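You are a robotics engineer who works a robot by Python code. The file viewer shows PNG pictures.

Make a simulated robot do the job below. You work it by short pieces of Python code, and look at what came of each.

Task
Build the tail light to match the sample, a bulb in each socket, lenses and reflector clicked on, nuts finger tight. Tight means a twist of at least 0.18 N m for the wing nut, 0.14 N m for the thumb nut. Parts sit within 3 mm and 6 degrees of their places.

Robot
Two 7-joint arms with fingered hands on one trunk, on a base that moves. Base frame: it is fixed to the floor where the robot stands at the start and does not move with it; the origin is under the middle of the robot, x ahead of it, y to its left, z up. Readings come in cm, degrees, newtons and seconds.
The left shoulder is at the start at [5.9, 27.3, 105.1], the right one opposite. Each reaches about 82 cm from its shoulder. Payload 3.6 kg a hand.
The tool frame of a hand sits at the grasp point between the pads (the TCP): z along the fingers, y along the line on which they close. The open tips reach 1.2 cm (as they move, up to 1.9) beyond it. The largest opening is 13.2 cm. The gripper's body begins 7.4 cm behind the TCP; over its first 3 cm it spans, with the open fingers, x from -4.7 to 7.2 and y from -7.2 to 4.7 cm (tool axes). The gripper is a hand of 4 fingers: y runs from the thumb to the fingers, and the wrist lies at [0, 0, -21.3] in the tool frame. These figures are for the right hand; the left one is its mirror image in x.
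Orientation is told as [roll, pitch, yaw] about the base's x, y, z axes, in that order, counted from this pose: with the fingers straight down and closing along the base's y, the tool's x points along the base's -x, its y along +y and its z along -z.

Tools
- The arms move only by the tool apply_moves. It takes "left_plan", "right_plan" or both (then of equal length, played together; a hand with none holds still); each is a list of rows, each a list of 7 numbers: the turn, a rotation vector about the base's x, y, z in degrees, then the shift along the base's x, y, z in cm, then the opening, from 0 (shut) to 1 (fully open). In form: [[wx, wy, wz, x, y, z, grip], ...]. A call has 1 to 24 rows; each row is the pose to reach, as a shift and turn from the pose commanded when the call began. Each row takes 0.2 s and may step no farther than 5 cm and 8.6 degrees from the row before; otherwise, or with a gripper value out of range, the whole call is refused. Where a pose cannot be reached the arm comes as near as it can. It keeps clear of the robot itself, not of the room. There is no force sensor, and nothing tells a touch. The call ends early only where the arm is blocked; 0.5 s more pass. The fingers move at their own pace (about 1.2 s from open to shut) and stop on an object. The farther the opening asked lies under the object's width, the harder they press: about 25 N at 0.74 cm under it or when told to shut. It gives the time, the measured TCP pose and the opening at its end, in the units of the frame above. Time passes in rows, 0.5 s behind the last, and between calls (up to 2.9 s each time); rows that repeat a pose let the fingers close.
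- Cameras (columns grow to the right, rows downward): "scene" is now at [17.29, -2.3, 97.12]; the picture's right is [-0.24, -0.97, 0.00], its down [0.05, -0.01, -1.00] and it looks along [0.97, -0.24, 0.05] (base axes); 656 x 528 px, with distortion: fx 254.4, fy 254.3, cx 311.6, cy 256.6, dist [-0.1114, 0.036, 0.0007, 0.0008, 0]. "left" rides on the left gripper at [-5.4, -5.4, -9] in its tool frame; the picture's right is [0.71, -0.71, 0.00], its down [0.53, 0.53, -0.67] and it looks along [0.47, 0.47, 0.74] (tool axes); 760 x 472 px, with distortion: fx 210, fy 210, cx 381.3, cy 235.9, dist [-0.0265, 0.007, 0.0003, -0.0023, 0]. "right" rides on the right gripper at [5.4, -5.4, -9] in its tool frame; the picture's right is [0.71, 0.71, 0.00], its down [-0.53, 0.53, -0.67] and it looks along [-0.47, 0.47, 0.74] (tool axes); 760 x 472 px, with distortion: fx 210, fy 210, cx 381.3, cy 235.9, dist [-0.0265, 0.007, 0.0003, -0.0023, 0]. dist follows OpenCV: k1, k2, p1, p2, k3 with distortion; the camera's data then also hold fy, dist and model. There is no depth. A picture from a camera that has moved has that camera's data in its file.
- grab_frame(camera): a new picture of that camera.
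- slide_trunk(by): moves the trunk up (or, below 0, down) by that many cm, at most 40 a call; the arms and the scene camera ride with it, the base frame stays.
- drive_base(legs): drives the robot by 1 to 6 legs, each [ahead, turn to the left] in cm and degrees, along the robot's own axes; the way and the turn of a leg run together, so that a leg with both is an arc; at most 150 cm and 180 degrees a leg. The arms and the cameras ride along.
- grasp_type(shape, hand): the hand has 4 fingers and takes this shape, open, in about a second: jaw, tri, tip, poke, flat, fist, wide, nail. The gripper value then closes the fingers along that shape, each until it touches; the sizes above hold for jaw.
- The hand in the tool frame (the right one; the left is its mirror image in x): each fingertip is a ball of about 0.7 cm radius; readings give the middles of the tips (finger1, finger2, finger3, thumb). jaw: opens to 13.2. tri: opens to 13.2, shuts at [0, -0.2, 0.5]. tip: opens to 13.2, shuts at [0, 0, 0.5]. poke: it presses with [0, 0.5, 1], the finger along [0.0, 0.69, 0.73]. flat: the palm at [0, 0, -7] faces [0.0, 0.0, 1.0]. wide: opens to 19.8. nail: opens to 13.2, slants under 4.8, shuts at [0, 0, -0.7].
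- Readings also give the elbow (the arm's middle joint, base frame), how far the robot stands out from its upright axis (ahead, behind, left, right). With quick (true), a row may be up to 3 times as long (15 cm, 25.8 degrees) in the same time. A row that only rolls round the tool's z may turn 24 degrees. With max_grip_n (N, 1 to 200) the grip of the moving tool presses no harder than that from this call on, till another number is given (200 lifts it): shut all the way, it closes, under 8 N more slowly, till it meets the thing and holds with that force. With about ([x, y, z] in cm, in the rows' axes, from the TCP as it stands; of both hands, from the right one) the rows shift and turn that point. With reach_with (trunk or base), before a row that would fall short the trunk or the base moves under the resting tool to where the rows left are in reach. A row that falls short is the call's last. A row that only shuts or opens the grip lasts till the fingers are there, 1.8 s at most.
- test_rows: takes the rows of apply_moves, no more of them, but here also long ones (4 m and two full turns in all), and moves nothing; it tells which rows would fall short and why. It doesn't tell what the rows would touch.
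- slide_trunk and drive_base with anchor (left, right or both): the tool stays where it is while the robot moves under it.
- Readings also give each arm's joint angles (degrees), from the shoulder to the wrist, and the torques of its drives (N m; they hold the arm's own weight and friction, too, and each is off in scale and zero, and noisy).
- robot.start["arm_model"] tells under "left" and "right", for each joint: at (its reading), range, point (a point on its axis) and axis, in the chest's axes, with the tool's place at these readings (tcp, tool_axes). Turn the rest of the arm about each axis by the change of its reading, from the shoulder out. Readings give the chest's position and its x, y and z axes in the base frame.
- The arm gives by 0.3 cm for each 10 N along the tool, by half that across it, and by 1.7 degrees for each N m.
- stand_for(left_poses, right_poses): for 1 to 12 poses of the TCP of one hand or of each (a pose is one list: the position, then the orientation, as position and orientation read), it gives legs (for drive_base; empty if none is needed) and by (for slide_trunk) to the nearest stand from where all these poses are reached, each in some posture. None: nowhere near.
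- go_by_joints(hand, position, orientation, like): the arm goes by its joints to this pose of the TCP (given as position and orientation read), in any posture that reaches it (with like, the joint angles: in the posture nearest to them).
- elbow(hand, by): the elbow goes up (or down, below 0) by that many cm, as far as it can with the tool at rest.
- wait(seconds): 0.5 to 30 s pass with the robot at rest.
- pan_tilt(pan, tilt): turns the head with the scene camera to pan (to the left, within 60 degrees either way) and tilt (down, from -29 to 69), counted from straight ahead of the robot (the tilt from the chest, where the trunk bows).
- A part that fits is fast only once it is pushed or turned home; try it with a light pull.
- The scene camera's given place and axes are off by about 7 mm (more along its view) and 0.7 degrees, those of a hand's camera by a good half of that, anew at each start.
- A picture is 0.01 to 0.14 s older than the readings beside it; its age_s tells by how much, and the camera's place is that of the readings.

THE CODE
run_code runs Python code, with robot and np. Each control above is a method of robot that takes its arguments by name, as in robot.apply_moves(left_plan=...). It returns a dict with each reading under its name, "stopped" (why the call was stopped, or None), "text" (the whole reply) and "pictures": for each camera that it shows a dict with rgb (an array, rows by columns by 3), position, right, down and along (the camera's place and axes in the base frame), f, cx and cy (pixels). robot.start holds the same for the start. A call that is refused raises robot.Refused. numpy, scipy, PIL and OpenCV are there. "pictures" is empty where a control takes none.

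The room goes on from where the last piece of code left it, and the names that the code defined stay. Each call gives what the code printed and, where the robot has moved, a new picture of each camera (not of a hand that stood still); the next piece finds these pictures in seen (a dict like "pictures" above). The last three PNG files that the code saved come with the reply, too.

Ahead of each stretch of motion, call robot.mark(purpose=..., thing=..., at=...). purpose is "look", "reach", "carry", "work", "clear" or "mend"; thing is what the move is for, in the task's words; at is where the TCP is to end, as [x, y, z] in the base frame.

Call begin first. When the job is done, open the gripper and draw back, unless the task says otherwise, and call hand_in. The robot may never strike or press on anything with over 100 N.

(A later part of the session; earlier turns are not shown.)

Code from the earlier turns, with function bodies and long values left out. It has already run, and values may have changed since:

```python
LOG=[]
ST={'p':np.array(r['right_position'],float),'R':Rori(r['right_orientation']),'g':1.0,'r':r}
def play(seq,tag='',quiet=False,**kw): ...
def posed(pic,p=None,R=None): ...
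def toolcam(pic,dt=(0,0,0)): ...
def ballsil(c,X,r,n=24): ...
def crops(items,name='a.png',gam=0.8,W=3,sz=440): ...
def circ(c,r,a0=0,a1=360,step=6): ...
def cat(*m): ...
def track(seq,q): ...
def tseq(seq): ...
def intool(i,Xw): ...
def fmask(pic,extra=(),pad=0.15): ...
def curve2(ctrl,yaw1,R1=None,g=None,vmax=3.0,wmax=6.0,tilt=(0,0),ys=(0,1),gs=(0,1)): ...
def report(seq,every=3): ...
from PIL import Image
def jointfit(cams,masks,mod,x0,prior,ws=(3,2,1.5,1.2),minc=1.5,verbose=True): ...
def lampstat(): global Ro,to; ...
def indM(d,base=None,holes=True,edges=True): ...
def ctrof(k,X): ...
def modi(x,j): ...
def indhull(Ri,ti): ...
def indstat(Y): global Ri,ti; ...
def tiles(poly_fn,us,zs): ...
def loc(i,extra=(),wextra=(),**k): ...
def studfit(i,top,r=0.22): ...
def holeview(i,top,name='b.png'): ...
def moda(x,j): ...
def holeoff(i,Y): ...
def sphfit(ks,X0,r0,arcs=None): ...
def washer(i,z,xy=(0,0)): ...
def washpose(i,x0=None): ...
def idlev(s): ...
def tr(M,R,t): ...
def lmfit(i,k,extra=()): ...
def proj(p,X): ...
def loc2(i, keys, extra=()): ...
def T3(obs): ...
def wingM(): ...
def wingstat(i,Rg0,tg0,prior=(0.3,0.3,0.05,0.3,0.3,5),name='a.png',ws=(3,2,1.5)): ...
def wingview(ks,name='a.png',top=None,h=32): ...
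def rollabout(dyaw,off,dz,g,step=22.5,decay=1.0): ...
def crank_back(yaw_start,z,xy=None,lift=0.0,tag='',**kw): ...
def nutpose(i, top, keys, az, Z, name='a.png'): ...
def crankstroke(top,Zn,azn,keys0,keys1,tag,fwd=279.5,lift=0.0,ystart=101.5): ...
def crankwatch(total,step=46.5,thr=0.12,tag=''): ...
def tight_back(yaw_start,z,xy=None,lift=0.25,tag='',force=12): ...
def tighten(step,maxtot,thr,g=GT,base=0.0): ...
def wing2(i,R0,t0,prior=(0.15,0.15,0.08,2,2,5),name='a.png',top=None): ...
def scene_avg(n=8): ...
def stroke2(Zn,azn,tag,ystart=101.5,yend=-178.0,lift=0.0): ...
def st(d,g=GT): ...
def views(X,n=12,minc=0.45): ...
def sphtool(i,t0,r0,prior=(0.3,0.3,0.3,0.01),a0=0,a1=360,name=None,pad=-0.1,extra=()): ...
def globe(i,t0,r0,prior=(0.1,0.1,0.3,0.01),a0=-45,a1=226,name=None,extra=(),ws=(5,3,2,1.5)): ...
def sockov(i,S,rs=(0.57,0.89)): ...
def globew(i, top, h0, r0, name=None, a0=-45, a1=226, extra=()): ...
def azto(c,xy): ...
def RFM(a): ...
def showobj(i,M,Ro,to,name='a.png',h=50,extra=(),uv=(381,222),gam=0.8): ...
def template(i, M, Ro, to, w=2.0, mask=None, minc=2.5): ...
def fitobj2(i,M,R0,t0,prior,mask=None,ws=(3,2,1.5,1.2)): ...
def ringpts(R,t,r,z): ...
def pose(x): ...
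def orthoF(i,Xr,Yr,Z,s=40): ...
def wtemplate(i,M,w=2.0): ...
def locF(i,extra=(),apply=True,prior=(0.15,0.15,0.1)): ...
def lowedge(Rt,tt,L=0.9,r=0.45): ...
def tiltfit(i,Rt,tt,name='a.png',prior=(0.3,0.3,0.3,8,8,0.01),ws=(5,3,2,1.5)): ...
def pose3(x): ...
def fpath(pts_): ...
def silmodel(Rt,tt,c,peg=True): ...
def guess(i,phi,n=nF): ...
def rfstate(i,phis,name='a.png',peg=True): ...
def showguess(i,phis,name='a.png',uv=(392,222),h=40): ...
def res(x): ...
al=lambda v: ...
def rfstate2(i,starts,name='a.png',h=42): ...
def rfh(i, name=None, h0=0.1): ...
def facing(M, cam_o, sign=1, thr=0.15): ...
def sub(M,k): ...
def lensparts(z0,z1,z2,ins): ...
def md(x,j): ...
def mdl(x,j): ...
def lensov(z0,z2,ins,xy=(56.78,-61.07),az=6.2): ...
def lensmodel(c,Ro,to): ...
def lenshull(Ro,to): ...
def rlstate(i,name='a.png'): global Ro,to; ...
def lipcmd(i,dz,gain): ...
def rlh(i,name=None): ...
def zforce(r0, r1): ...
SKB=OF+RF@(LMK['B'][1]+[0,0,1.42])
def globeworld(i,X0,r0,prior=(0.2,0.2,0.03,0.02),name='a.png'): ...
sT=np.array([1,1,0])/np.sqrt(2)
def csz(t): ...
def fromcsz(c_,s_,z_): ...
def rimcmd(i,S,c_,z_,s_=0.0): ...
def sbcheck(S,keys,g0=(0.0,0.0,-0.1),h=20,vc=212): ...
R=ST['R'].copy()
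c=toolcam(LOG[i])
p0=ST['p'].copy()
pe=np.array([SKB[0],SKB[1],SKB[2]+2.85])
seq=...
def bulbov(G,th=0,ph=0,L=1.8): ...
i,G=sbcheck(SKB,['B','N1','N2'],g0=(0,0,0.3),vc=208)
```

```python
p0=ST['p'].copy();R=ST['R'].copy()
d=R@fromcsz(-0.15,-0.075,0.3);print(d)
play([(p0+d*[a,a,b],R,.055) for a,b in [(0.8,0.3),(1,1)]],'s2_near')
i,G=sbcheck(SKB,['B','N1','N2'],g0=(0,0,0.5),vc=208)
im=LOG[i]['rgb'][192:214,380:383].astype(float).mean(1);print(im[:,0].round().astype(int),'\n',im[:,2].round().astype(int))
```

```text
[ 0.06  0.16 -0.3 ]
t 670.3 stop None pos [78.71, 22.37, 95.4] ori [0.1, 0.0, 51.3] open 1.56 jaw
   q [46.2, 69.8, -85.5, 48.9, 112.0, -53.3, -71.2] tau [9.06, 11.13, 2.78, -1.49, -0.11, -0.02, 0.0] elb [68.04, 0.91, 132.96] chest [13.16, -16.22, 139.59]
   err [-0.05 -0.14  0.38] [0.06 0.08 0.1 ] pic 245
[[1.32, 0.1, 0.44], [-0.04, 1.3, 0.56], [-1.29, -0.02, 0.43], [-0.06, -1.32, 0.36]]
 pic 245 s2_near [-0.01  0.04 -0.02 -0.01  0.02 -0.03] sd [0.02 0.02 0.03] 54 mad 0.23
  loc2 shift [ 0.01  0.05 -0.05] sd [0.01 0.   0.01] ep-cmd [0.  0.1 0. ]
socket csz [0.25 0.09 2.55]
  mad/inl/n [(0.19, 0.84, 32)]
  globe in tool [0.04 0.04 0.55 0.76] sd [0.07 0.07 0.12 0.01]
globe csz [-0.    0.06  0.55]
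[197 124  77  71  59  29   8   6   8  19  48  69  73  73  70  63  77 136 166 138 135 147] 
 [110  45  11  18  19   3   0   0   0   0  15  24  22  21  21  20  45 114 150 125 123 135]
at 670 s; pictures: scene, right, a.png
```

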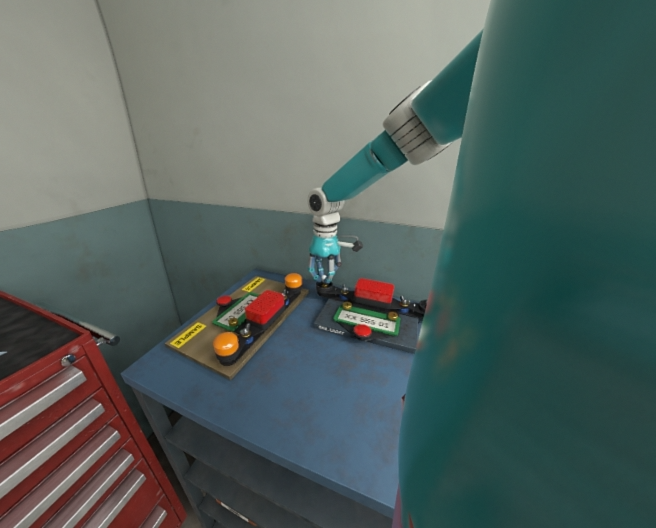

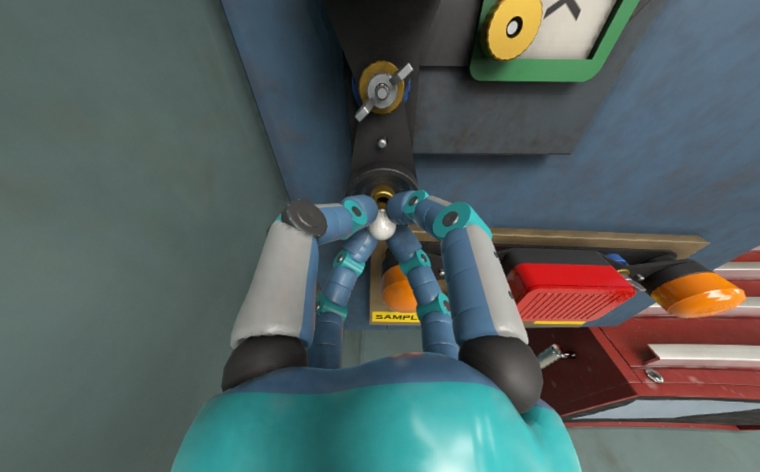

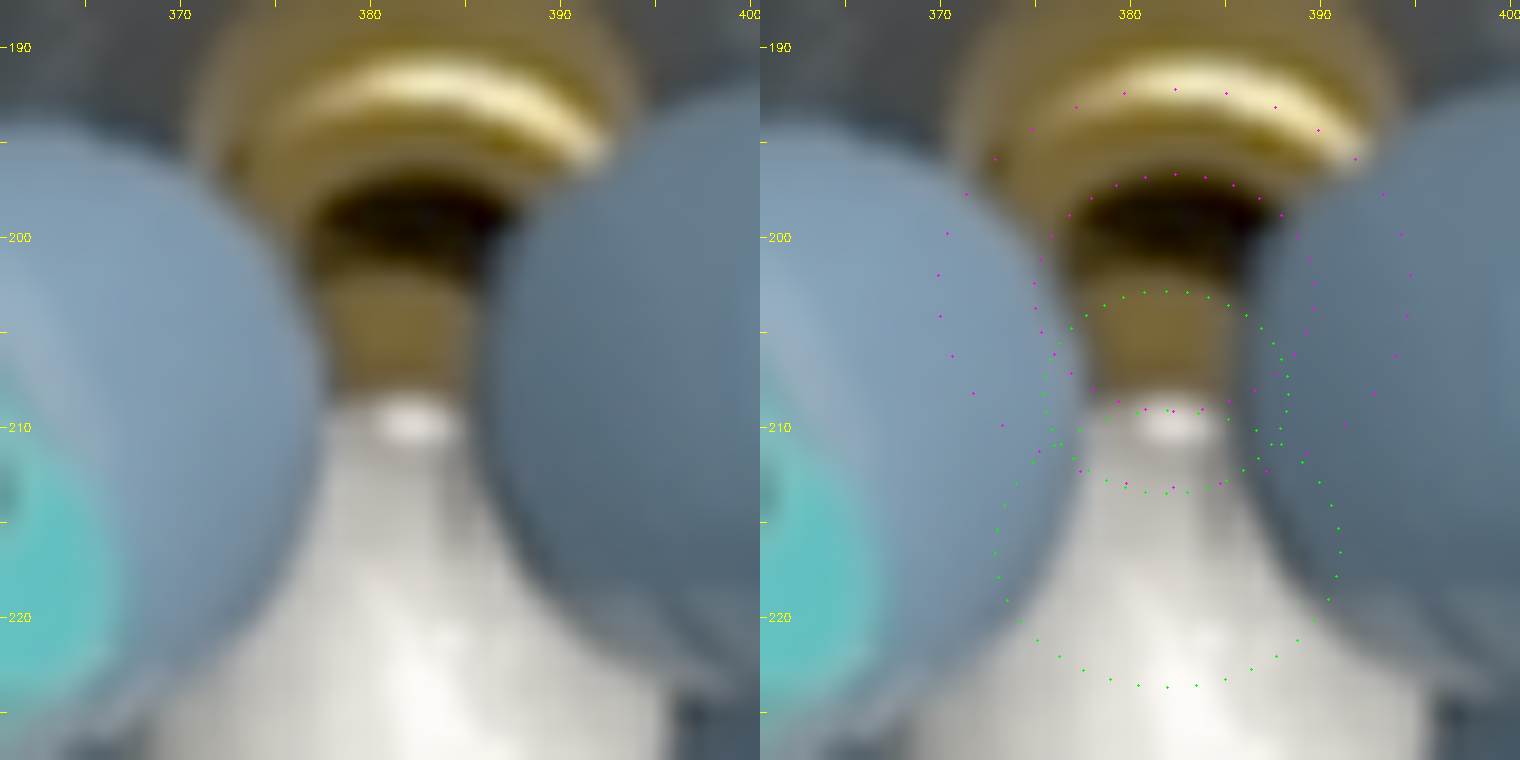

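```python
p0=ST['p'].copy();R=ST['R'].copy()
d=R@fromcsz(0.09,0.045,0.08);print(d)
play([(p0+d,R,.055)],'s2_near2')
i,G=sbcheck(SKB,['B','N1','N2'],g0=(0,0,0.55),vc=208)
im=LOG[i]['rgb'][192:214,380:383].astype(float).mean(1);print(im[:,0].round().astype(int),'\n',im[:,2].round().astype(int))
```

```text
[-0.04 -0.09 -0.08]
t 671.0 stop None pos [78.61, 22.31, 95.21] ori [0.0, 0.0, 51.3] open 1.54 jaw
   q [46.0, 69.8, -85.5, 49.2, 111.9, -53.0, -71.0] tau [9.18, 10.71, 3.08, -1.37, -0.01, -0.06, -0.02] elb [68.04, 0.91, 132.96] chest [13.17, -16.22, 139.59]
   err [-0.12 -0.11  0.27] [0.  0.  0.1] pic 246
[[1.32, 0.1, 0.44], [-0.04, 1.3, 0.56], [-1.29, 0.0, 0.55], [-0.06, -1.32, 0.36]]
 pic 246 s2_near2 [ 0.02 -0.05 -0.01 -0.04  0.01 -0.03] sd [0.02 0.02 0.03] 53 mad 0.28
  loc2 shift [ 0.01  0.09 -0.02] sd [0.01 0.   0.02] ep-cmd [ 0.    0.06 -0.03]
socket csz [0.12 0.04 2.44]
  mad/inl/n [(0.17, 0.75, 32)]
  globe in tool [0.04 0.04 0.57 0.77] sd [0.06 0.06 0.11 0.01]
globe csz [-0.    0.05  0.58]
[ 65  65 110 196 142  83  73  61  25  20  53  70  73  73  71  66  91 159 165 133 126 140] 
 [ 17   7  36 107  57  13  17  19   0   0  16  23  21  20  21  22  59 138 150 121 115 129]
at 671 s; pictures: scene, a.png
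```

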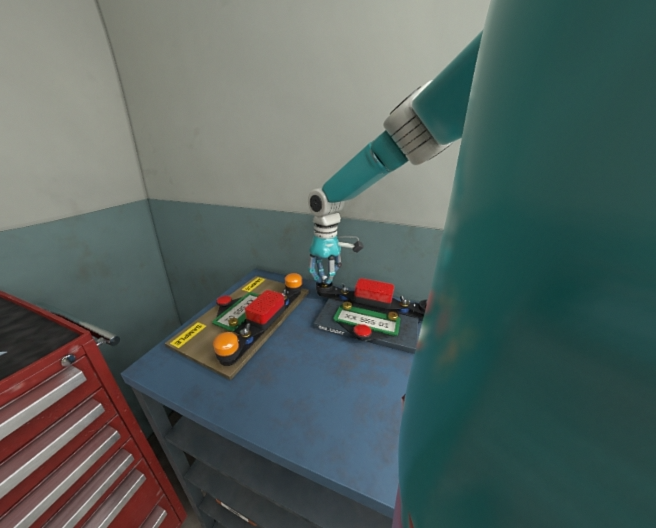

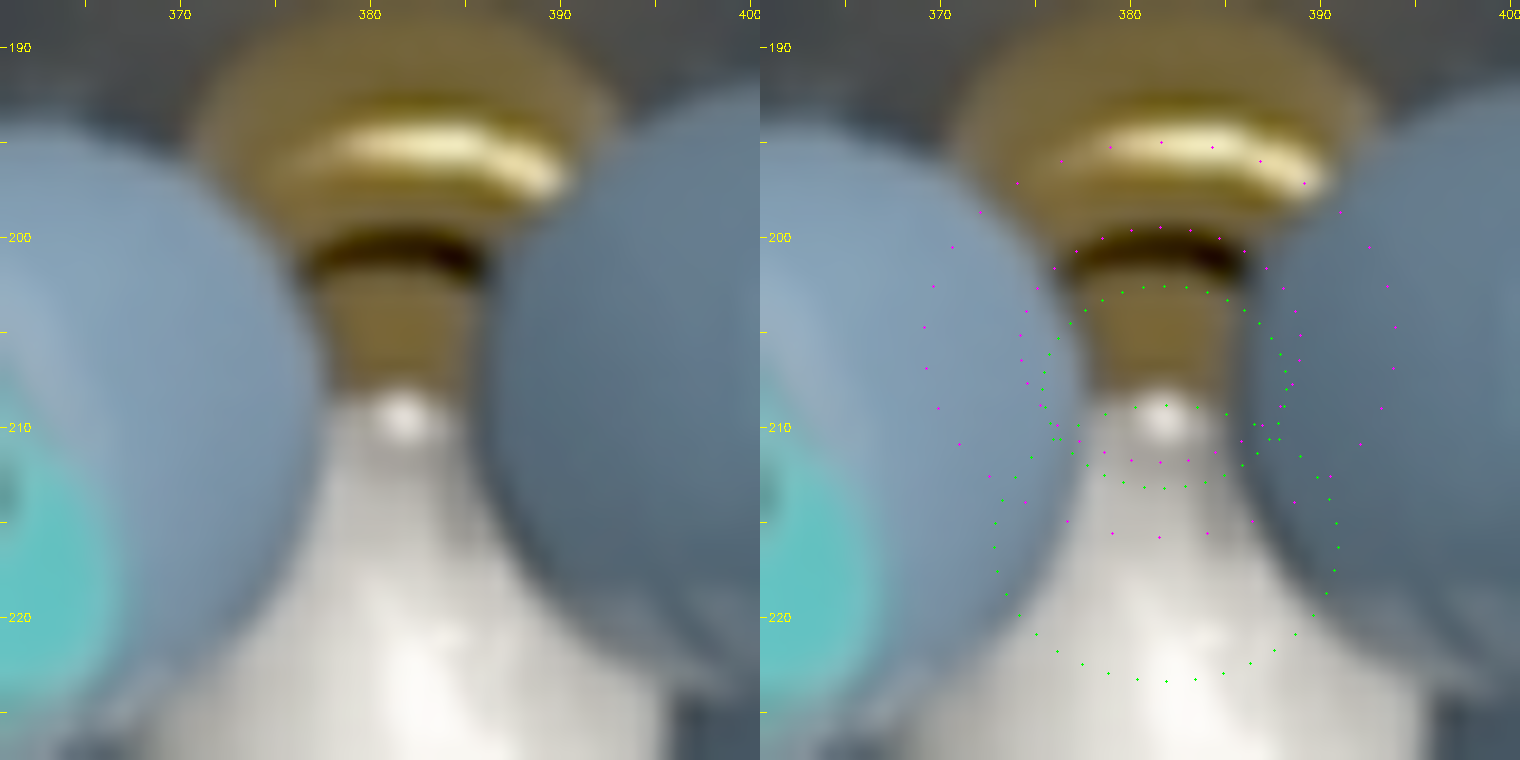

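```python
p0=ST['p'].copy();R=ST['R'].copy()
sh=R@fromcsz(0.02,0.0,0)
play([(p0+sh+[0,0,-dz],R,.055) for dz in (0.12,0.25,0.42,0.62,0.82)],'s2_in')
i,G=sbcheck(SKB,['B','N1','N2'],g0=(0,0,0.55),vc=212)
print(zforce(LOG[i-1]['r'],LOG[i]['r']))
```

```text
t 672.4 stop None pos [78.66, 22.24, 94.74] ori [0.0, -0.1, 51.2] open 1.51 jaw
   q [45.5, 68.7, -85.1, 47.5, 112.1, -53.0, -71.8] tau [7.71, 8.98, 2.42, -1.3, -0.02, 0.28, -0.07] elb [67.52, 0.96, 132.68] chest [13.11, -16.42, 139.61]
   err [-0.07 -0.16  0.62] [ 0.08 -0.06 -0.  ] pic 247
[[1.2, 0.02, 0.23], [0.05, 1.01, 0.32], [-0.98, 0.03, 0.33], [-0.02, -1.05, 0.39]]
 pic 247 s2_in [ 0.03  0.05 -0.01  0.02 -0.03 -0.06] sd [0.02 0.02 0.03] 52 mad 0.23
  loc2 shift [-0.01  0.09 -0.03] sd [0.01 0.   0.01] ep-cmd [-0.01  0.11  0.37]
socket csz [0.15 0.04 2.02]
  mad/inl/n [(0.47, 0.61, 31)]
  globe in tool [ 0.04 -0.03  0.38  0.78] sd [0.06 0.05 0.09 0.01]
globe csz [0.05 0.01 0.38]
[ 0.9  1.4 -5.7]
at 673 s; pictures: scene, right, a.png
```

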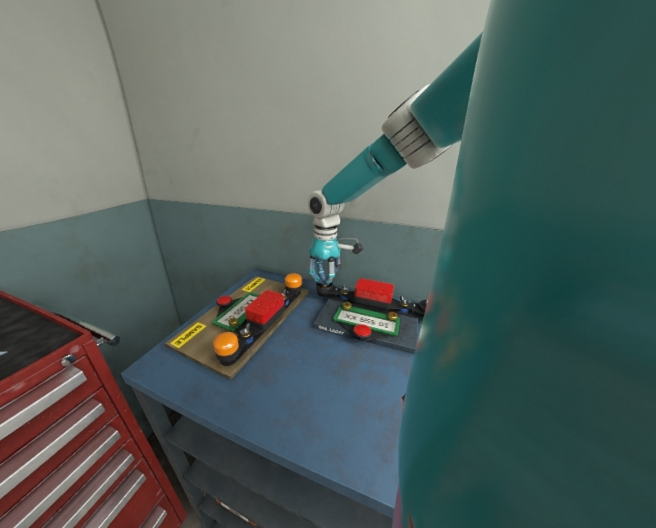

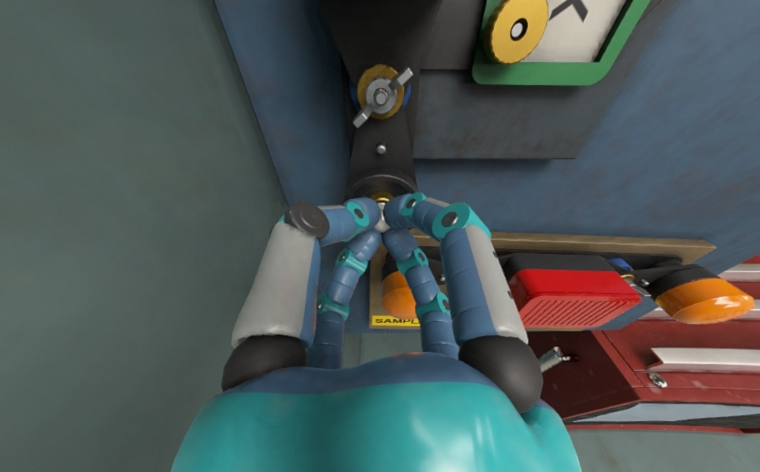

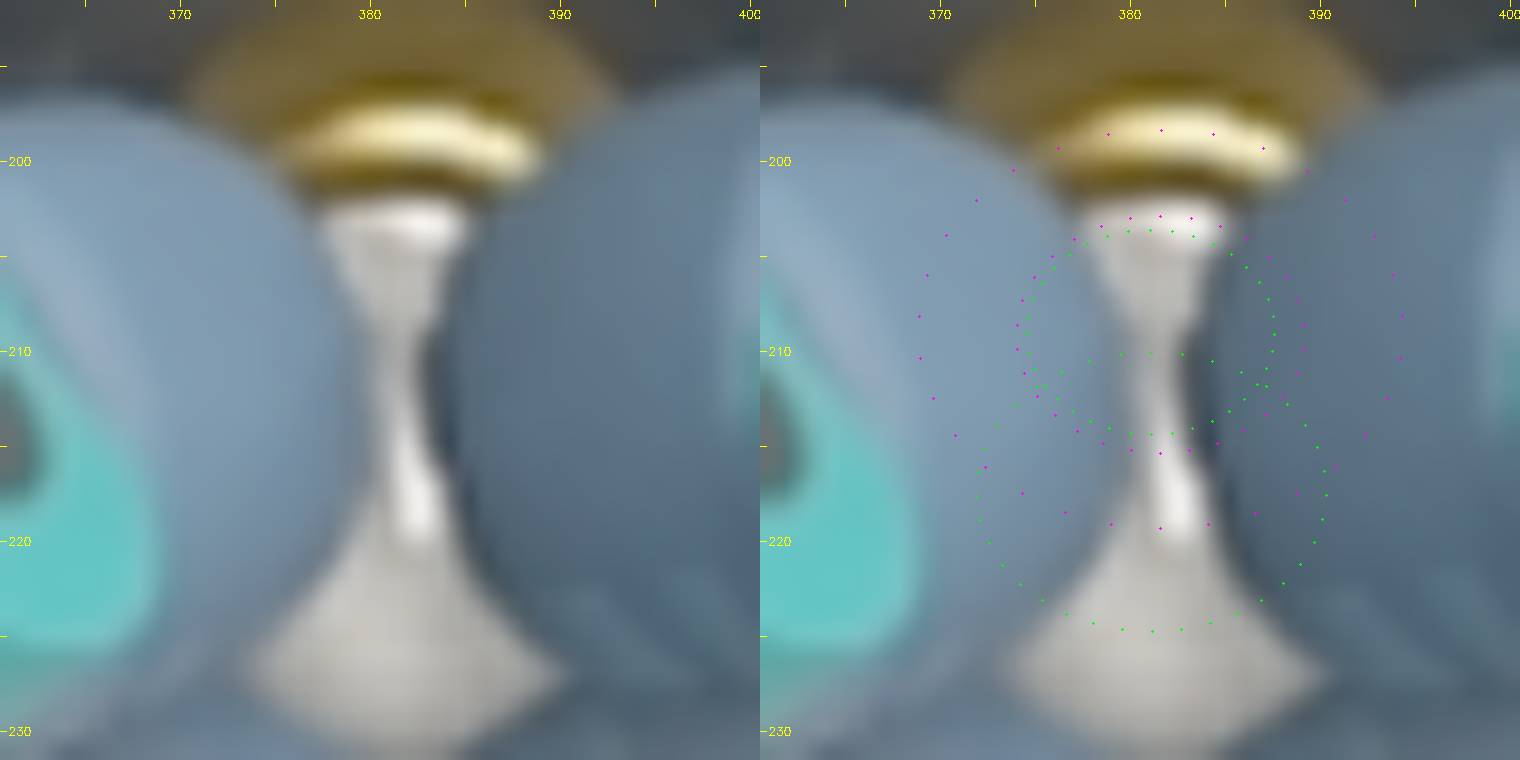

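```python
p0=ST['p'].copy();R=ST['R'].copy()
robot.mark(purpose='clear',thing='second small bulb',at=[float(v) for v in p0+[0,0,2.4]])
play([(p0+[0,0,dz],R,g_) for dz,g_ in [(0.3,.16),(0.55,.22),(1.3,.26),(2.4,.3)]],'s2_rel')
i=len(LOG)-1;print(ST['r']['right_fingertips'])
loc2(i,['B','N1','N2'],extra=[np.vstack([circ(intool(i,SKB)+[0,0,z],1.0,0,360,20)[0] for z in (-1.8,0)])])
X=globeworld(i,SKB+[0,0,0.9],0.8,prior=(0.03,0.03,0.4,0.02));print(X-SKB)
c=toolcam(LOG[i]);so=np.vstack([(circ(SKB,r_,0,360,12)[0]-LOG[i]['ep'])@LOG[i]['eR'] for r_ in (0.79,)])
crops([(LOG[i],(381,198),30),(LOG[i],(381,198),30,[proj(c,so),ballsil(c,intool(i,SKB+[0,0,0.9]),0.8)])],'a.png',W=2,sz=700,gam=0.7)
```

```text
t 674.0 stop None pos [78.65, 22.28, 96.79] ori [-0.1, 0.0, 51.2] open 3.73 jaw
   q [48.7, 73.0, -88.6, 53.4, 112.9, -52.9, -69.5] tau [8.73, 9.89, 3.39, -1.71, 0.09, -0.16, -0.07] elb [68.77, 0.55, 134.56] chest [13.21, -16.18, 139.39]
   err [-0.08 -0.12  0.27] [-0.06 -0.08 -0.  ] pic 248
[[2.46, -0.06, 0.49], [0.03, 2.53, 0.46], [-2.47, -0.02, 0.54], [0.02, -2.43, 0.55]]
 pic 248 s2_rel [ 0.04 -0.05 -0.02 -0.03 -0.03 -0.04] sd [0.02 0.02 0.03] 55 mad 0.20
  loc2 shift [0.01 0.09 0.04] sd [0.01 0.   0.02] ep-cmd [0.05 0.02 0.04]
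  mad/inl/n [(0.06, 1.0, 36)]
  globe in tool [0.09 0.02 3.21 0.85] sd [0.02 0.02 0.05 0.01]
  globe world [78.7  22.35 93.35]
[-0.   -0.    0.88]
at 675 s; pictures: scene, right, a.png
```

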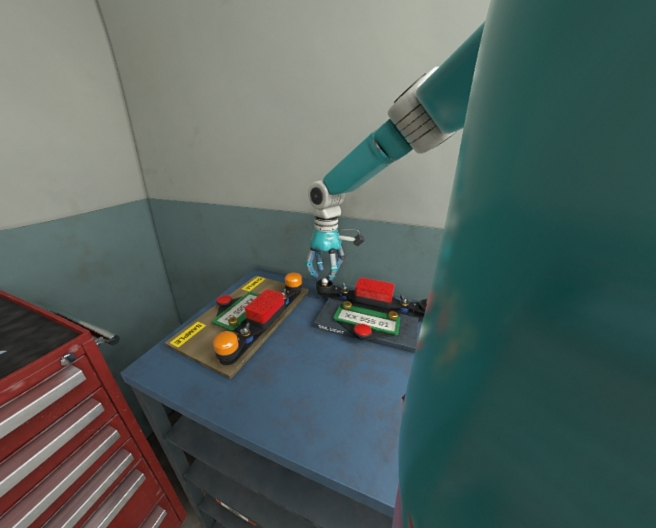

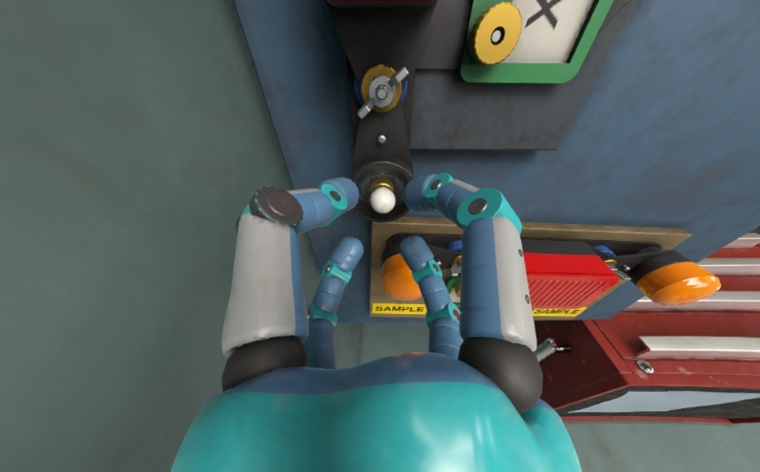

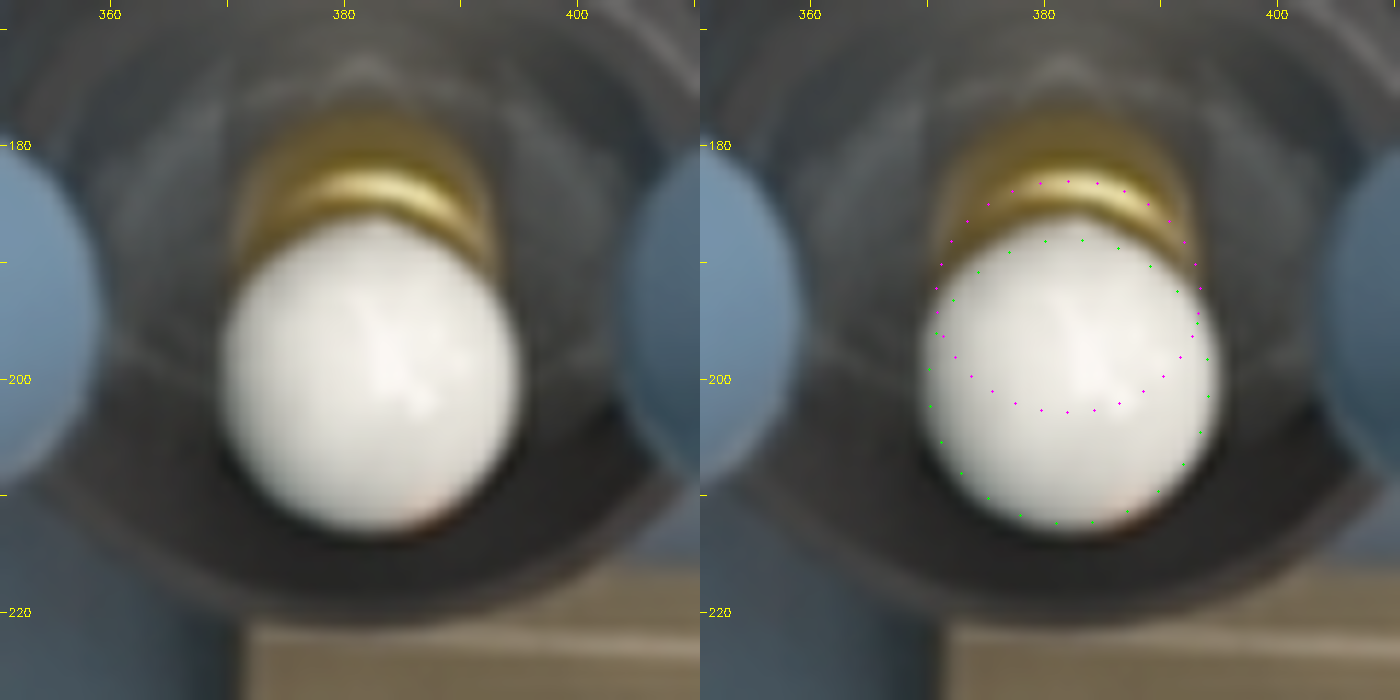

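```python
O1=np.array([76.3,-22.2,89.6]);O2=np.array([76.8,-29.4,89.6])
def vis(X,n=8):
    out=[]
    for k in range(len(LOG)):
        c=posed(LOG[k]);D=X-c['position'];d=np.linalg.norm(D)
        if D@c['along']/d<0.45: continue
        uv=proj(c,X[None])[0]
        if not(25<uv[0]<735 and 25<uv[1]<440): continue
        px=LOG[k]['rgb'][int(uv[1]),int(uv[0])].astype(int)
        if px[0]>150 and px[2]<110 and px[0]-px[2]>90: out.append((round(d,1),k,LOG[k]['tag'],uv.round(),round(np.degrees(np.arccos(-D[2]/d)))))
    out.sort(key=lambda t:t[0]);return out[:n]
V1=vis(O1,14);V2=vis(O2,14)
for v in V1: print(v)
print()
for v in V2: print(v)
crops([(LOG[v[1]],v[3],int(np.clip(1000/v[0],25,90))) for v in V1[:12]],'a.png',W=4,sz=380,gam=1.0)
```

```text
(np.float64(17.0), 89, 'indB_grip', array([ 38., 130.]), 57)
(np.float64(18.2), 31, 'plate_lift2', array([560.,  27.]), 32)
(np.float64(19.3), 88, 'indB_hover', array([123., 110.]), 48)
(np.float64(19.4), 22, 'nail_open', array([529.,  42.]), 28)
(np.float64(20.2), 52, 'th1_hover', array([325., 266.]), 52)
(np.float64(21.7), 149, 'wn2_low', array([137., 268.]), 66)
(np.float64(21.7), 150, 'wn2_grip', array([137., 267.]), 66)
(np.float64(22.8), 151, 'wn2_lift', array([164., 242.]), 60)
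(np.float64(23.9), 148, 'wn2_hover', array([188., 244.]), 58)
(np.float64(25.8), 216, 'rl_over', array([152.,  44.]), 39)
(np.float64(26.6), 147, 'wn2_hover', array([329., 251.]), 48)
(np.float64(28.3), 82, 'lamp_grip', array([172., 315.]), 71)
(np.float64(34.7), 44, 'frame_pinch', array([ 37., 332.]), 77)
(np.float64(34.8), 43, 'frame_down', array([ 36., 332.]), 77)

(np.float64(11.8), 89, 'indB_grip', array([212., 123.]), 38)
(np.float64(14.9), 88, 'indB_hover', array([253., 104.]), 29)
(np.float64(17.0), 29, 'plate_pinch3', array([711., 184.]), 62)
(np.float64(17.0), 35, 'plate_pinch5', array([726., 172.]), 62)
(np.float64(17.0), 149, 'wn2_low', array([243., 268.]), 58)
(np.float64(17.0), 150, 'wn2_grip', array([243., 268.]), 58)
(np.float64(17.1), 28, 'plate_pinch2', array([707., 183.]), 62)
(np.float64(17.3), 27, 'plate_touch2', array([696., 180.]), 60)
(np.float64(17.3), 33, 'plate_pinch4', array([718., 181.]), 62)
(np.float64(17.5), 36, 'plate_lift4', array([691., 163.]), 58)
(np.float64(17.6), 25, 'plate_touch', array([712., 169.]), 60)
(np.float64(17.6), 26, 'plate_pinch', array([720., 170.]), 61)
(np.float64(17.7), 24, 'plate_down', array([708., 167.]), 60)
(np.float64(17.9), 32, 'plate_set', array([714., 163.]), 60)
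at 675 s; pictures: a.png
```

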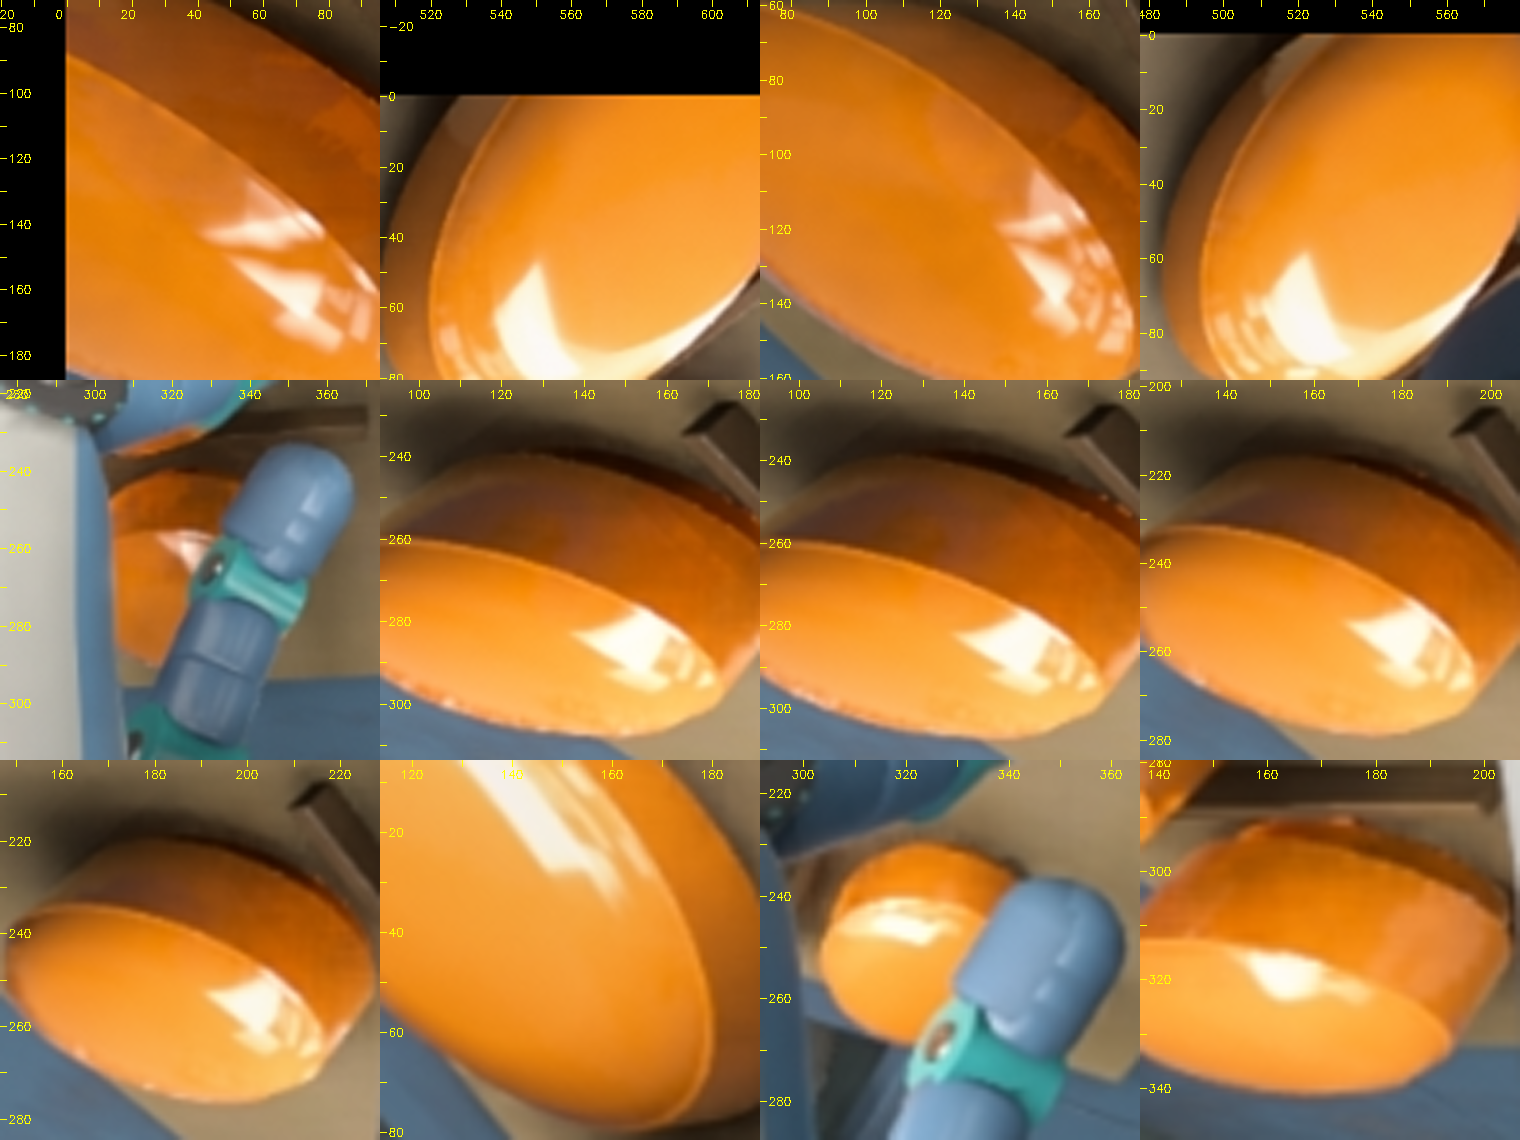

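```python
ims=[LOG[k]['rgb'] for k in (88,149,216,82)]
Image.fromarray(np.vstack([np.hstack(ims[:2]),np.hstack(ims[2:])])).save('a.png')
crops([(LOG[82],(140,300),70),(LOG[227],(195,355),45),(LOG[243],(215,355),35),(LOG[244],(690,290),55),(LOG[248],(680,278),55),(LOG[149],(240,265),60)],'b.png',W=3,sz=500,gam=0.8)
```

```text
at 675 s; pictures: a.png, b.png
```

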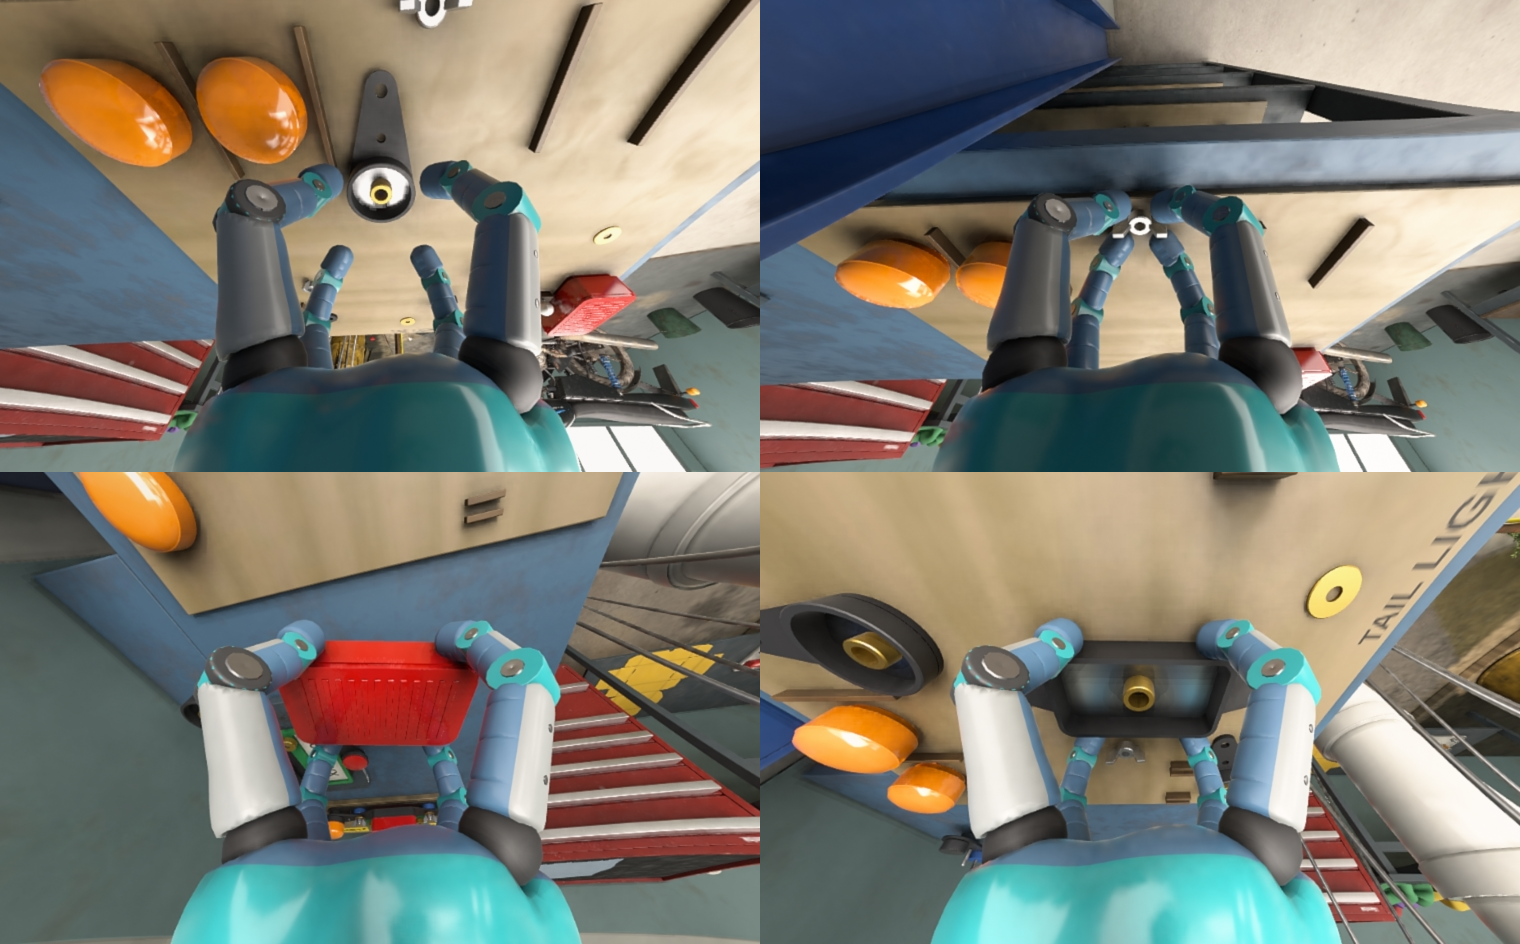

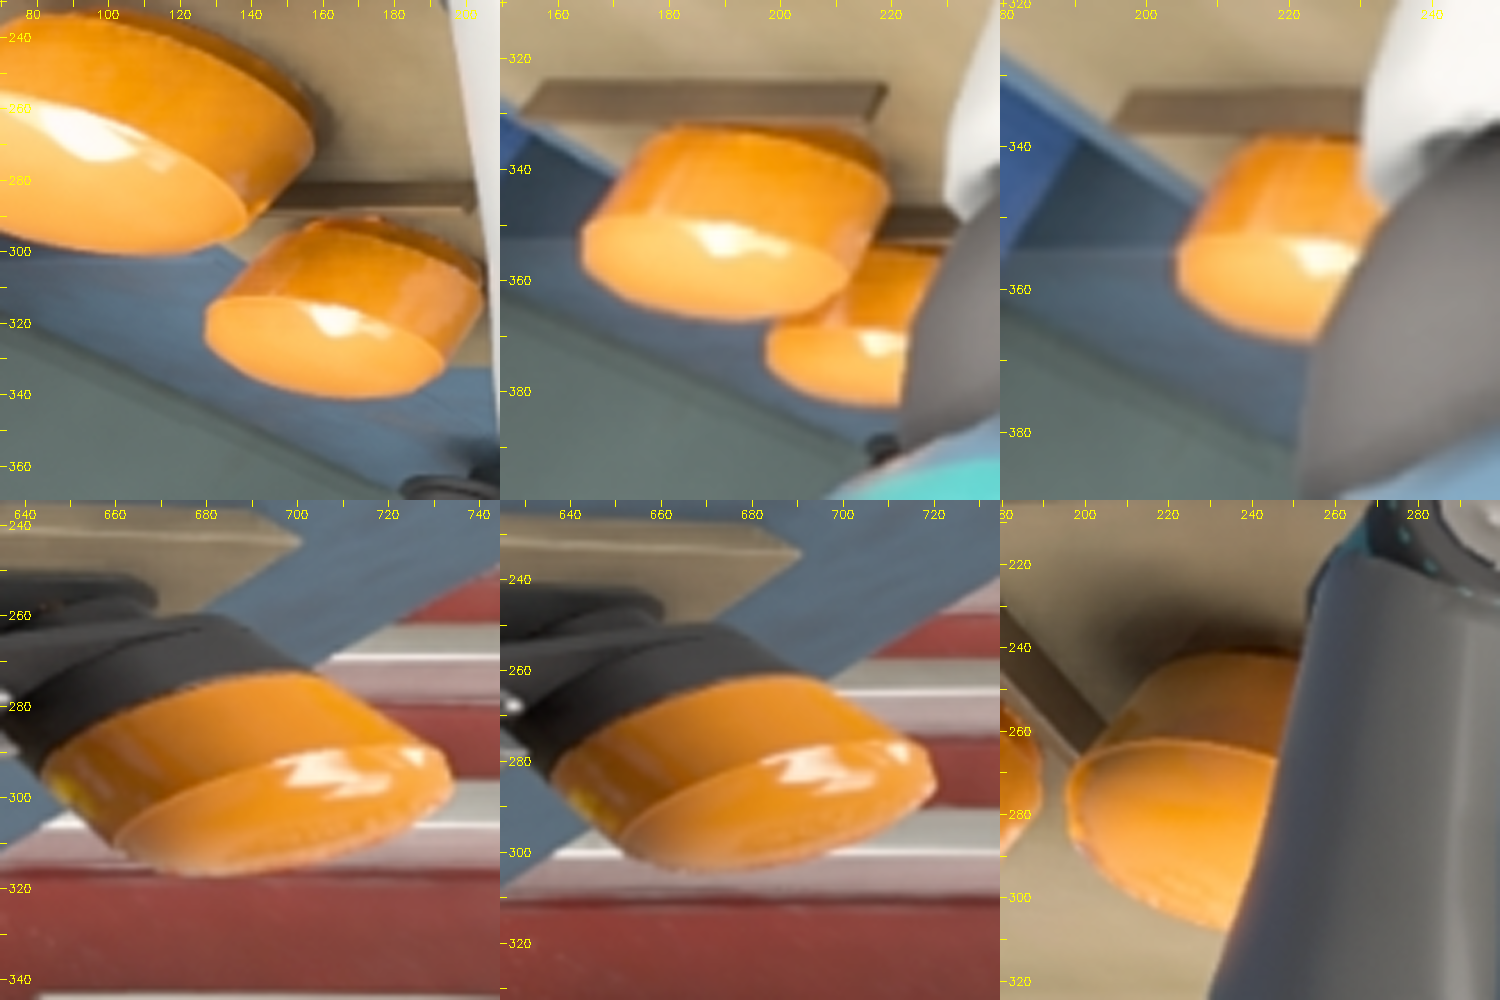

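```python
ks=[88,89,82,149,151,216,31,227]
cams=[posed(LOG[k]) for k in ks];masks=[fmask(LOG[k],pad=0.3) for k in ks]
def lensM(C,Rr,z0,z1,cam,lip=None,step=8):
    co=cam-np.r_[C,0];top=circ((0,0,z1),Rr,0,360,step);bot=circ((0,0,z0),Rr,0,360,step)
    el=np.degrees(np.arctan2(cam[2]-z1,np.linalg.norm(co[:2])))
    parts=[top if el>42 else sub(top,facing(top,co,1,-0.1)),sub(bot,facing(bot,co,1,0.15))]
    return tr(cat(*parts),np.eye(3),np.r_[C,0])
x0=np.array([76.3,-22.2,76.8,-29.4,2.4,88.95,90.8]+[0,0,0]*len(ks))
sel={}
def md(x,j):
    o=x[7+3*j:10+3*j];out=[]
    for n in (0,1):
        key=(j,n)
        C=x[2*n:2*n+2]
        if key not in sel:
            co=cams[j]['position']-np.r_[x0[2*n:2*n+2],0];M=circ((0,0,0),2.4,0,360,8)
            el=np.degrees(np.arctan2(cams[j]['position'][2]-90.8,np.linalg.norm(co[:2])))
            D=np.r_[x0[2*n:2*n+2],90]-cams[j]['position'];ok=D@cams[j]['along']/np.linalg.norm(D)>0.42
            sel[key]=((np.ones(45,bool) if el>42 else facing(M,co,1,-0.1))&ok,facing(M,co,1,0.15)&ok)
        a,b=sel[key]
        out+= [sub(circ((C[0]-o[0],C[1]-o[1],x[6]-o[2]),x[4],0,360,8),a),sub(circ((C[0]-o[0],C[1]-o[1],x[5]-o[2]),x[4],0,360,8),b)]
    return cat(*out)
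x,sd=jointfit(cams,masks,md,x0,[.3]*4+[.1,.3,.3]+[.1,.1,.08]*len(ks),ws=(7,5,3,2,1.5))
print(x[:7].round(3),sd[:7].round(3));print(x[7:].reshape(-1,3).round(2))
OLX=x.copy()
its=[]
for j,k in enumerate(ks):
    P=proj(cams[j],md(x,j)[0]);ok=(P[:,0]>0)&(P[:,0]<760)&(P[:,1]>0)&(P[:,1]<472);Pq=P[ok];m=(Pq.max(0)+Pq.min(0))/2
    its.append((LOG[k],m,int((Pq.max(0)-Pq.min(0)).max()/2+8),[P]))
crops(its,'a.png',W=3,sz=500,gam=0.8)
```

```text
mad/inl/n [(0.16, 0.86, 98), (0.65, 0.46, 67), (0.19, 0.92, 52), (0.15, 0.81, 47), (0.15, 0.9, 51), (0.13, 0.84, 44), (0.17, 0.78, 59), (0.26, 0.88, 8)]
[ 76.04 -22.52  76.37 -29.5    2.41  89.08  90.77] [0.06 0.07 0.06 0.06 0.01 0.06 0.05]
[[ 0.01  0.08  0.02]
 [-0.36 -0.14 -0.03]
 [-0.08  0.03  0.03]
 [-0.01 -0.01  0.  ]
 [ 0.07 -0.04  0.03]
 [ 0.07  0.11 -0.09]
 [-0.   -0.   -0.06]
 [ 0.56 -0.01  0.26]]
at 675 s; pictures: a.png
```

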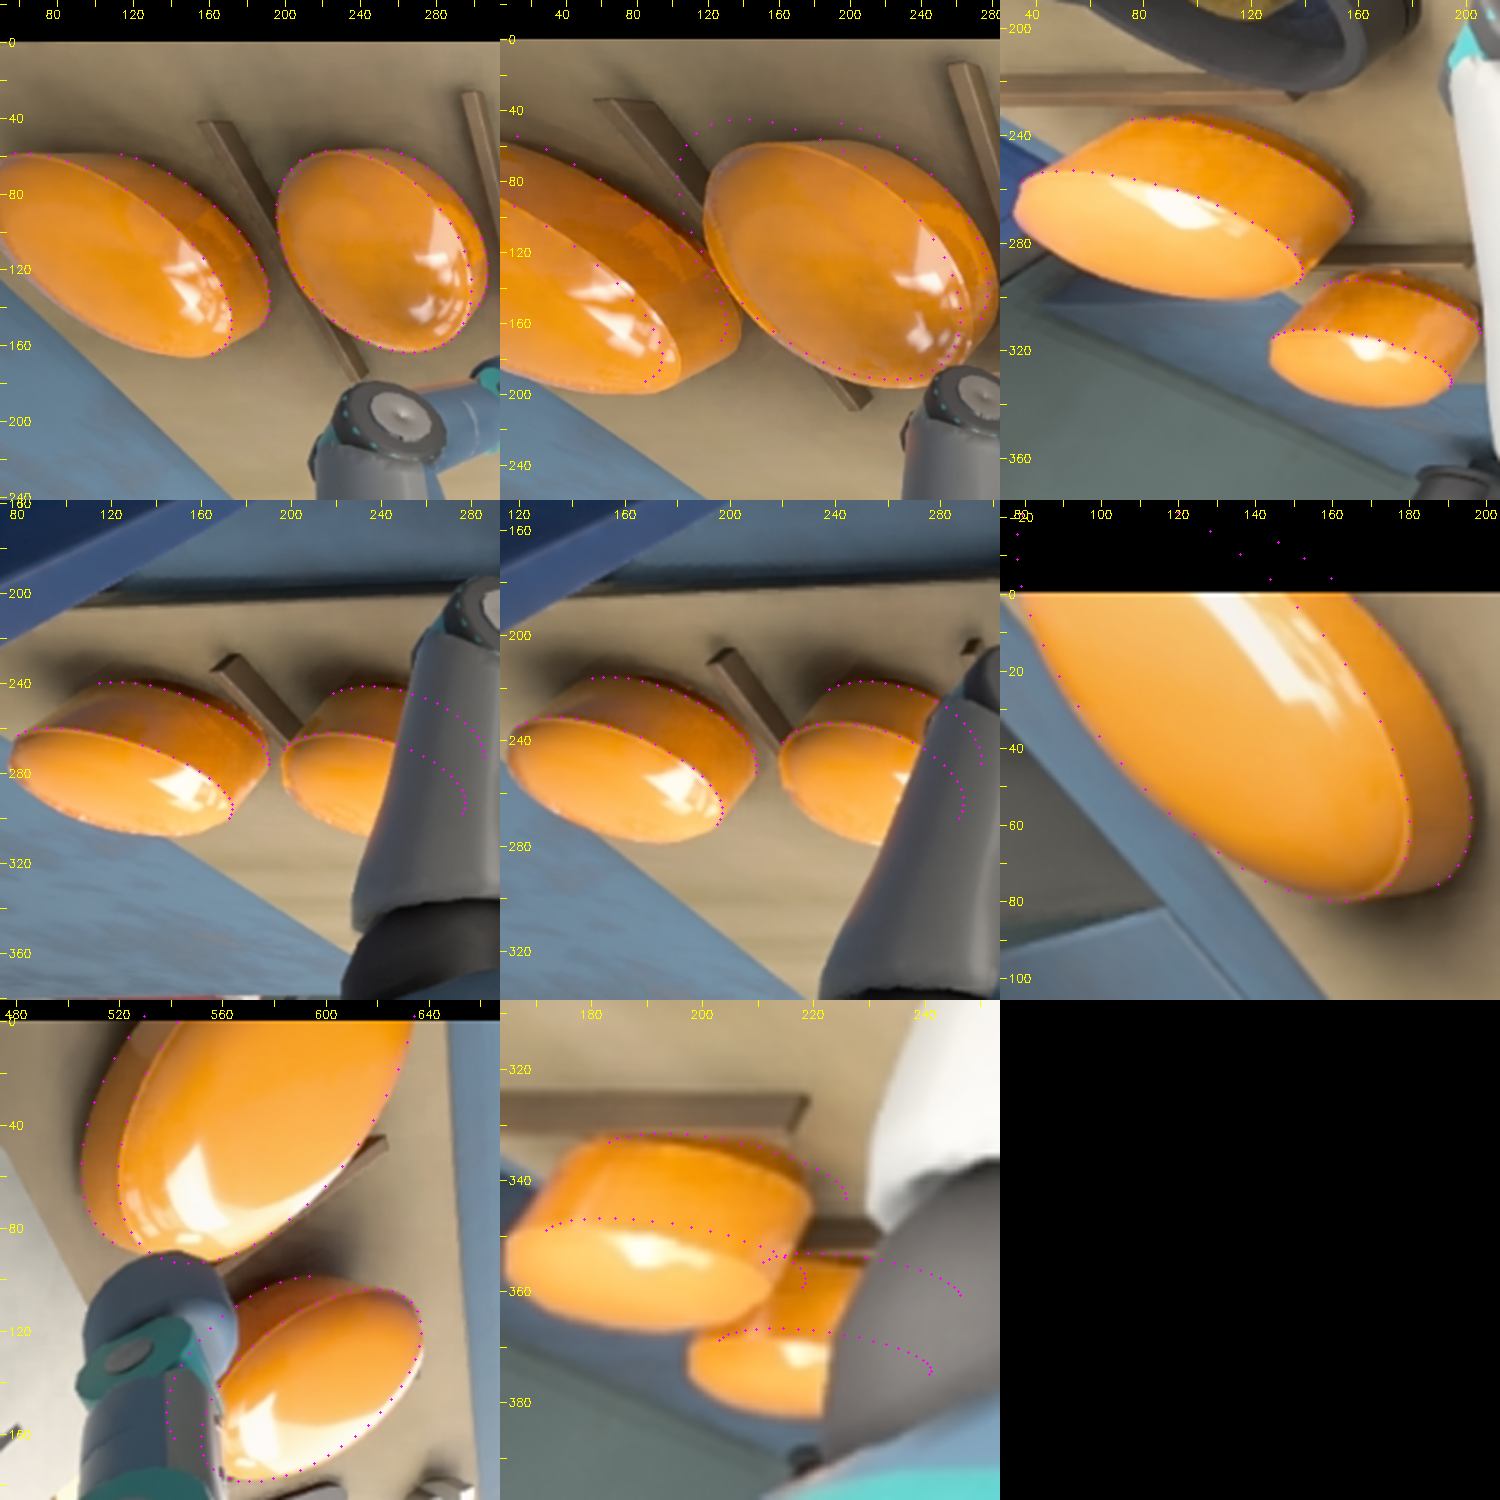

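```python
O1=np.array([76.04,-22.52]);O2=np.array([76.37,-29.5])
p0=ST['p'].copy();print(p0)
for xv in (56,60,64,68):
  for O in (O1,O2):
    pe=np.r_[O,93.3]
    seq=curve2([(p0[0],p0[1],99.5),(xv+4,10,100),(xv,-12,100),(xv+2,pe[1],99),(pe[0],pe[1],97.5),pe],0,g=0.46,vmax=3.6)
    T=track(seq,ST['r']['right_joint angles'])
    print(xv,O,len(seq),np.abs(np.diff(T[:,:7],axis=0)).max(0).round(),T[-1].round(),'minq6',np.abs(T[:,5]).min().round(),'minx',min(s[0][0] for s in seq).round(1))
```

```text
[78.73 22.4  96.52]
56 [ 76.04 -22.52] 18 [ 5.  6.  3. 14. 25.  4. 27.] [   8.  101. -111.   99.  -97.  -13.  133.    0.   73.  -16.  143.] minq6 12.0 minx 62.1
56 [ 76.37 -29.5 ] 20 [ 5.  6.  3. 14. 18.  4. 16.] [   3.   96. -119.   94.  -96.  -26.  132.    0.   73.  -17.  140.] minq6 22.0 minx 62.1
60 [ 76.04 -22.52] 17 [ 5.  7.  5. 14. 30.  4. 31.] [  14.  100. -118.   99.  -96.  -14.  132.    0.   73.  -15.  142.] minq6 12.0 minx 65.2
60 [ 76.37 -29.5 ] 19 [ 4.  6.  5. 14. 24.  4. 22.] [  10.   95. -128.   94.  -94.  -28.  131.    0.   73.  -16.  140.] minq6 17.0 minx 65.2
64 [ 76.04 -22.52] 16 [ 6.  7. 11. 14. 41.  4. 40.] [  25.   99. -131.   99.  -93.  -17.  131.    0.   73.  -14.  142.] minq6 9.0 minx 68.3
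64 [ 76.37 -29.5 ] 18 [ 7.  7. 14. 14. 34.  7. 33.] [  23.   91. -146.   93.  -89.  -34.  131.    0.   73.  -13.  138.] minq6 11.0 minx 68.3
68 [ 76.04 -22.52] 16 [20.  8. 27. 13. 64.  8. 60.] [  35.   96. -145.   98.  -90.  -21.  131.    0.   73.  -12.  141.] minq6 4.0 minx 71.4
68 [ 76.37 -29.5 ] 17 [20.  8. 26. 13. 74.  9. 73.] [  23.   91. -146.   93.  -89.  -34.  131.    0.   73.  -13.  138.] minq6 5.0 minx 71.4
at 675 s; pictures: none, as the robot has not moved
```

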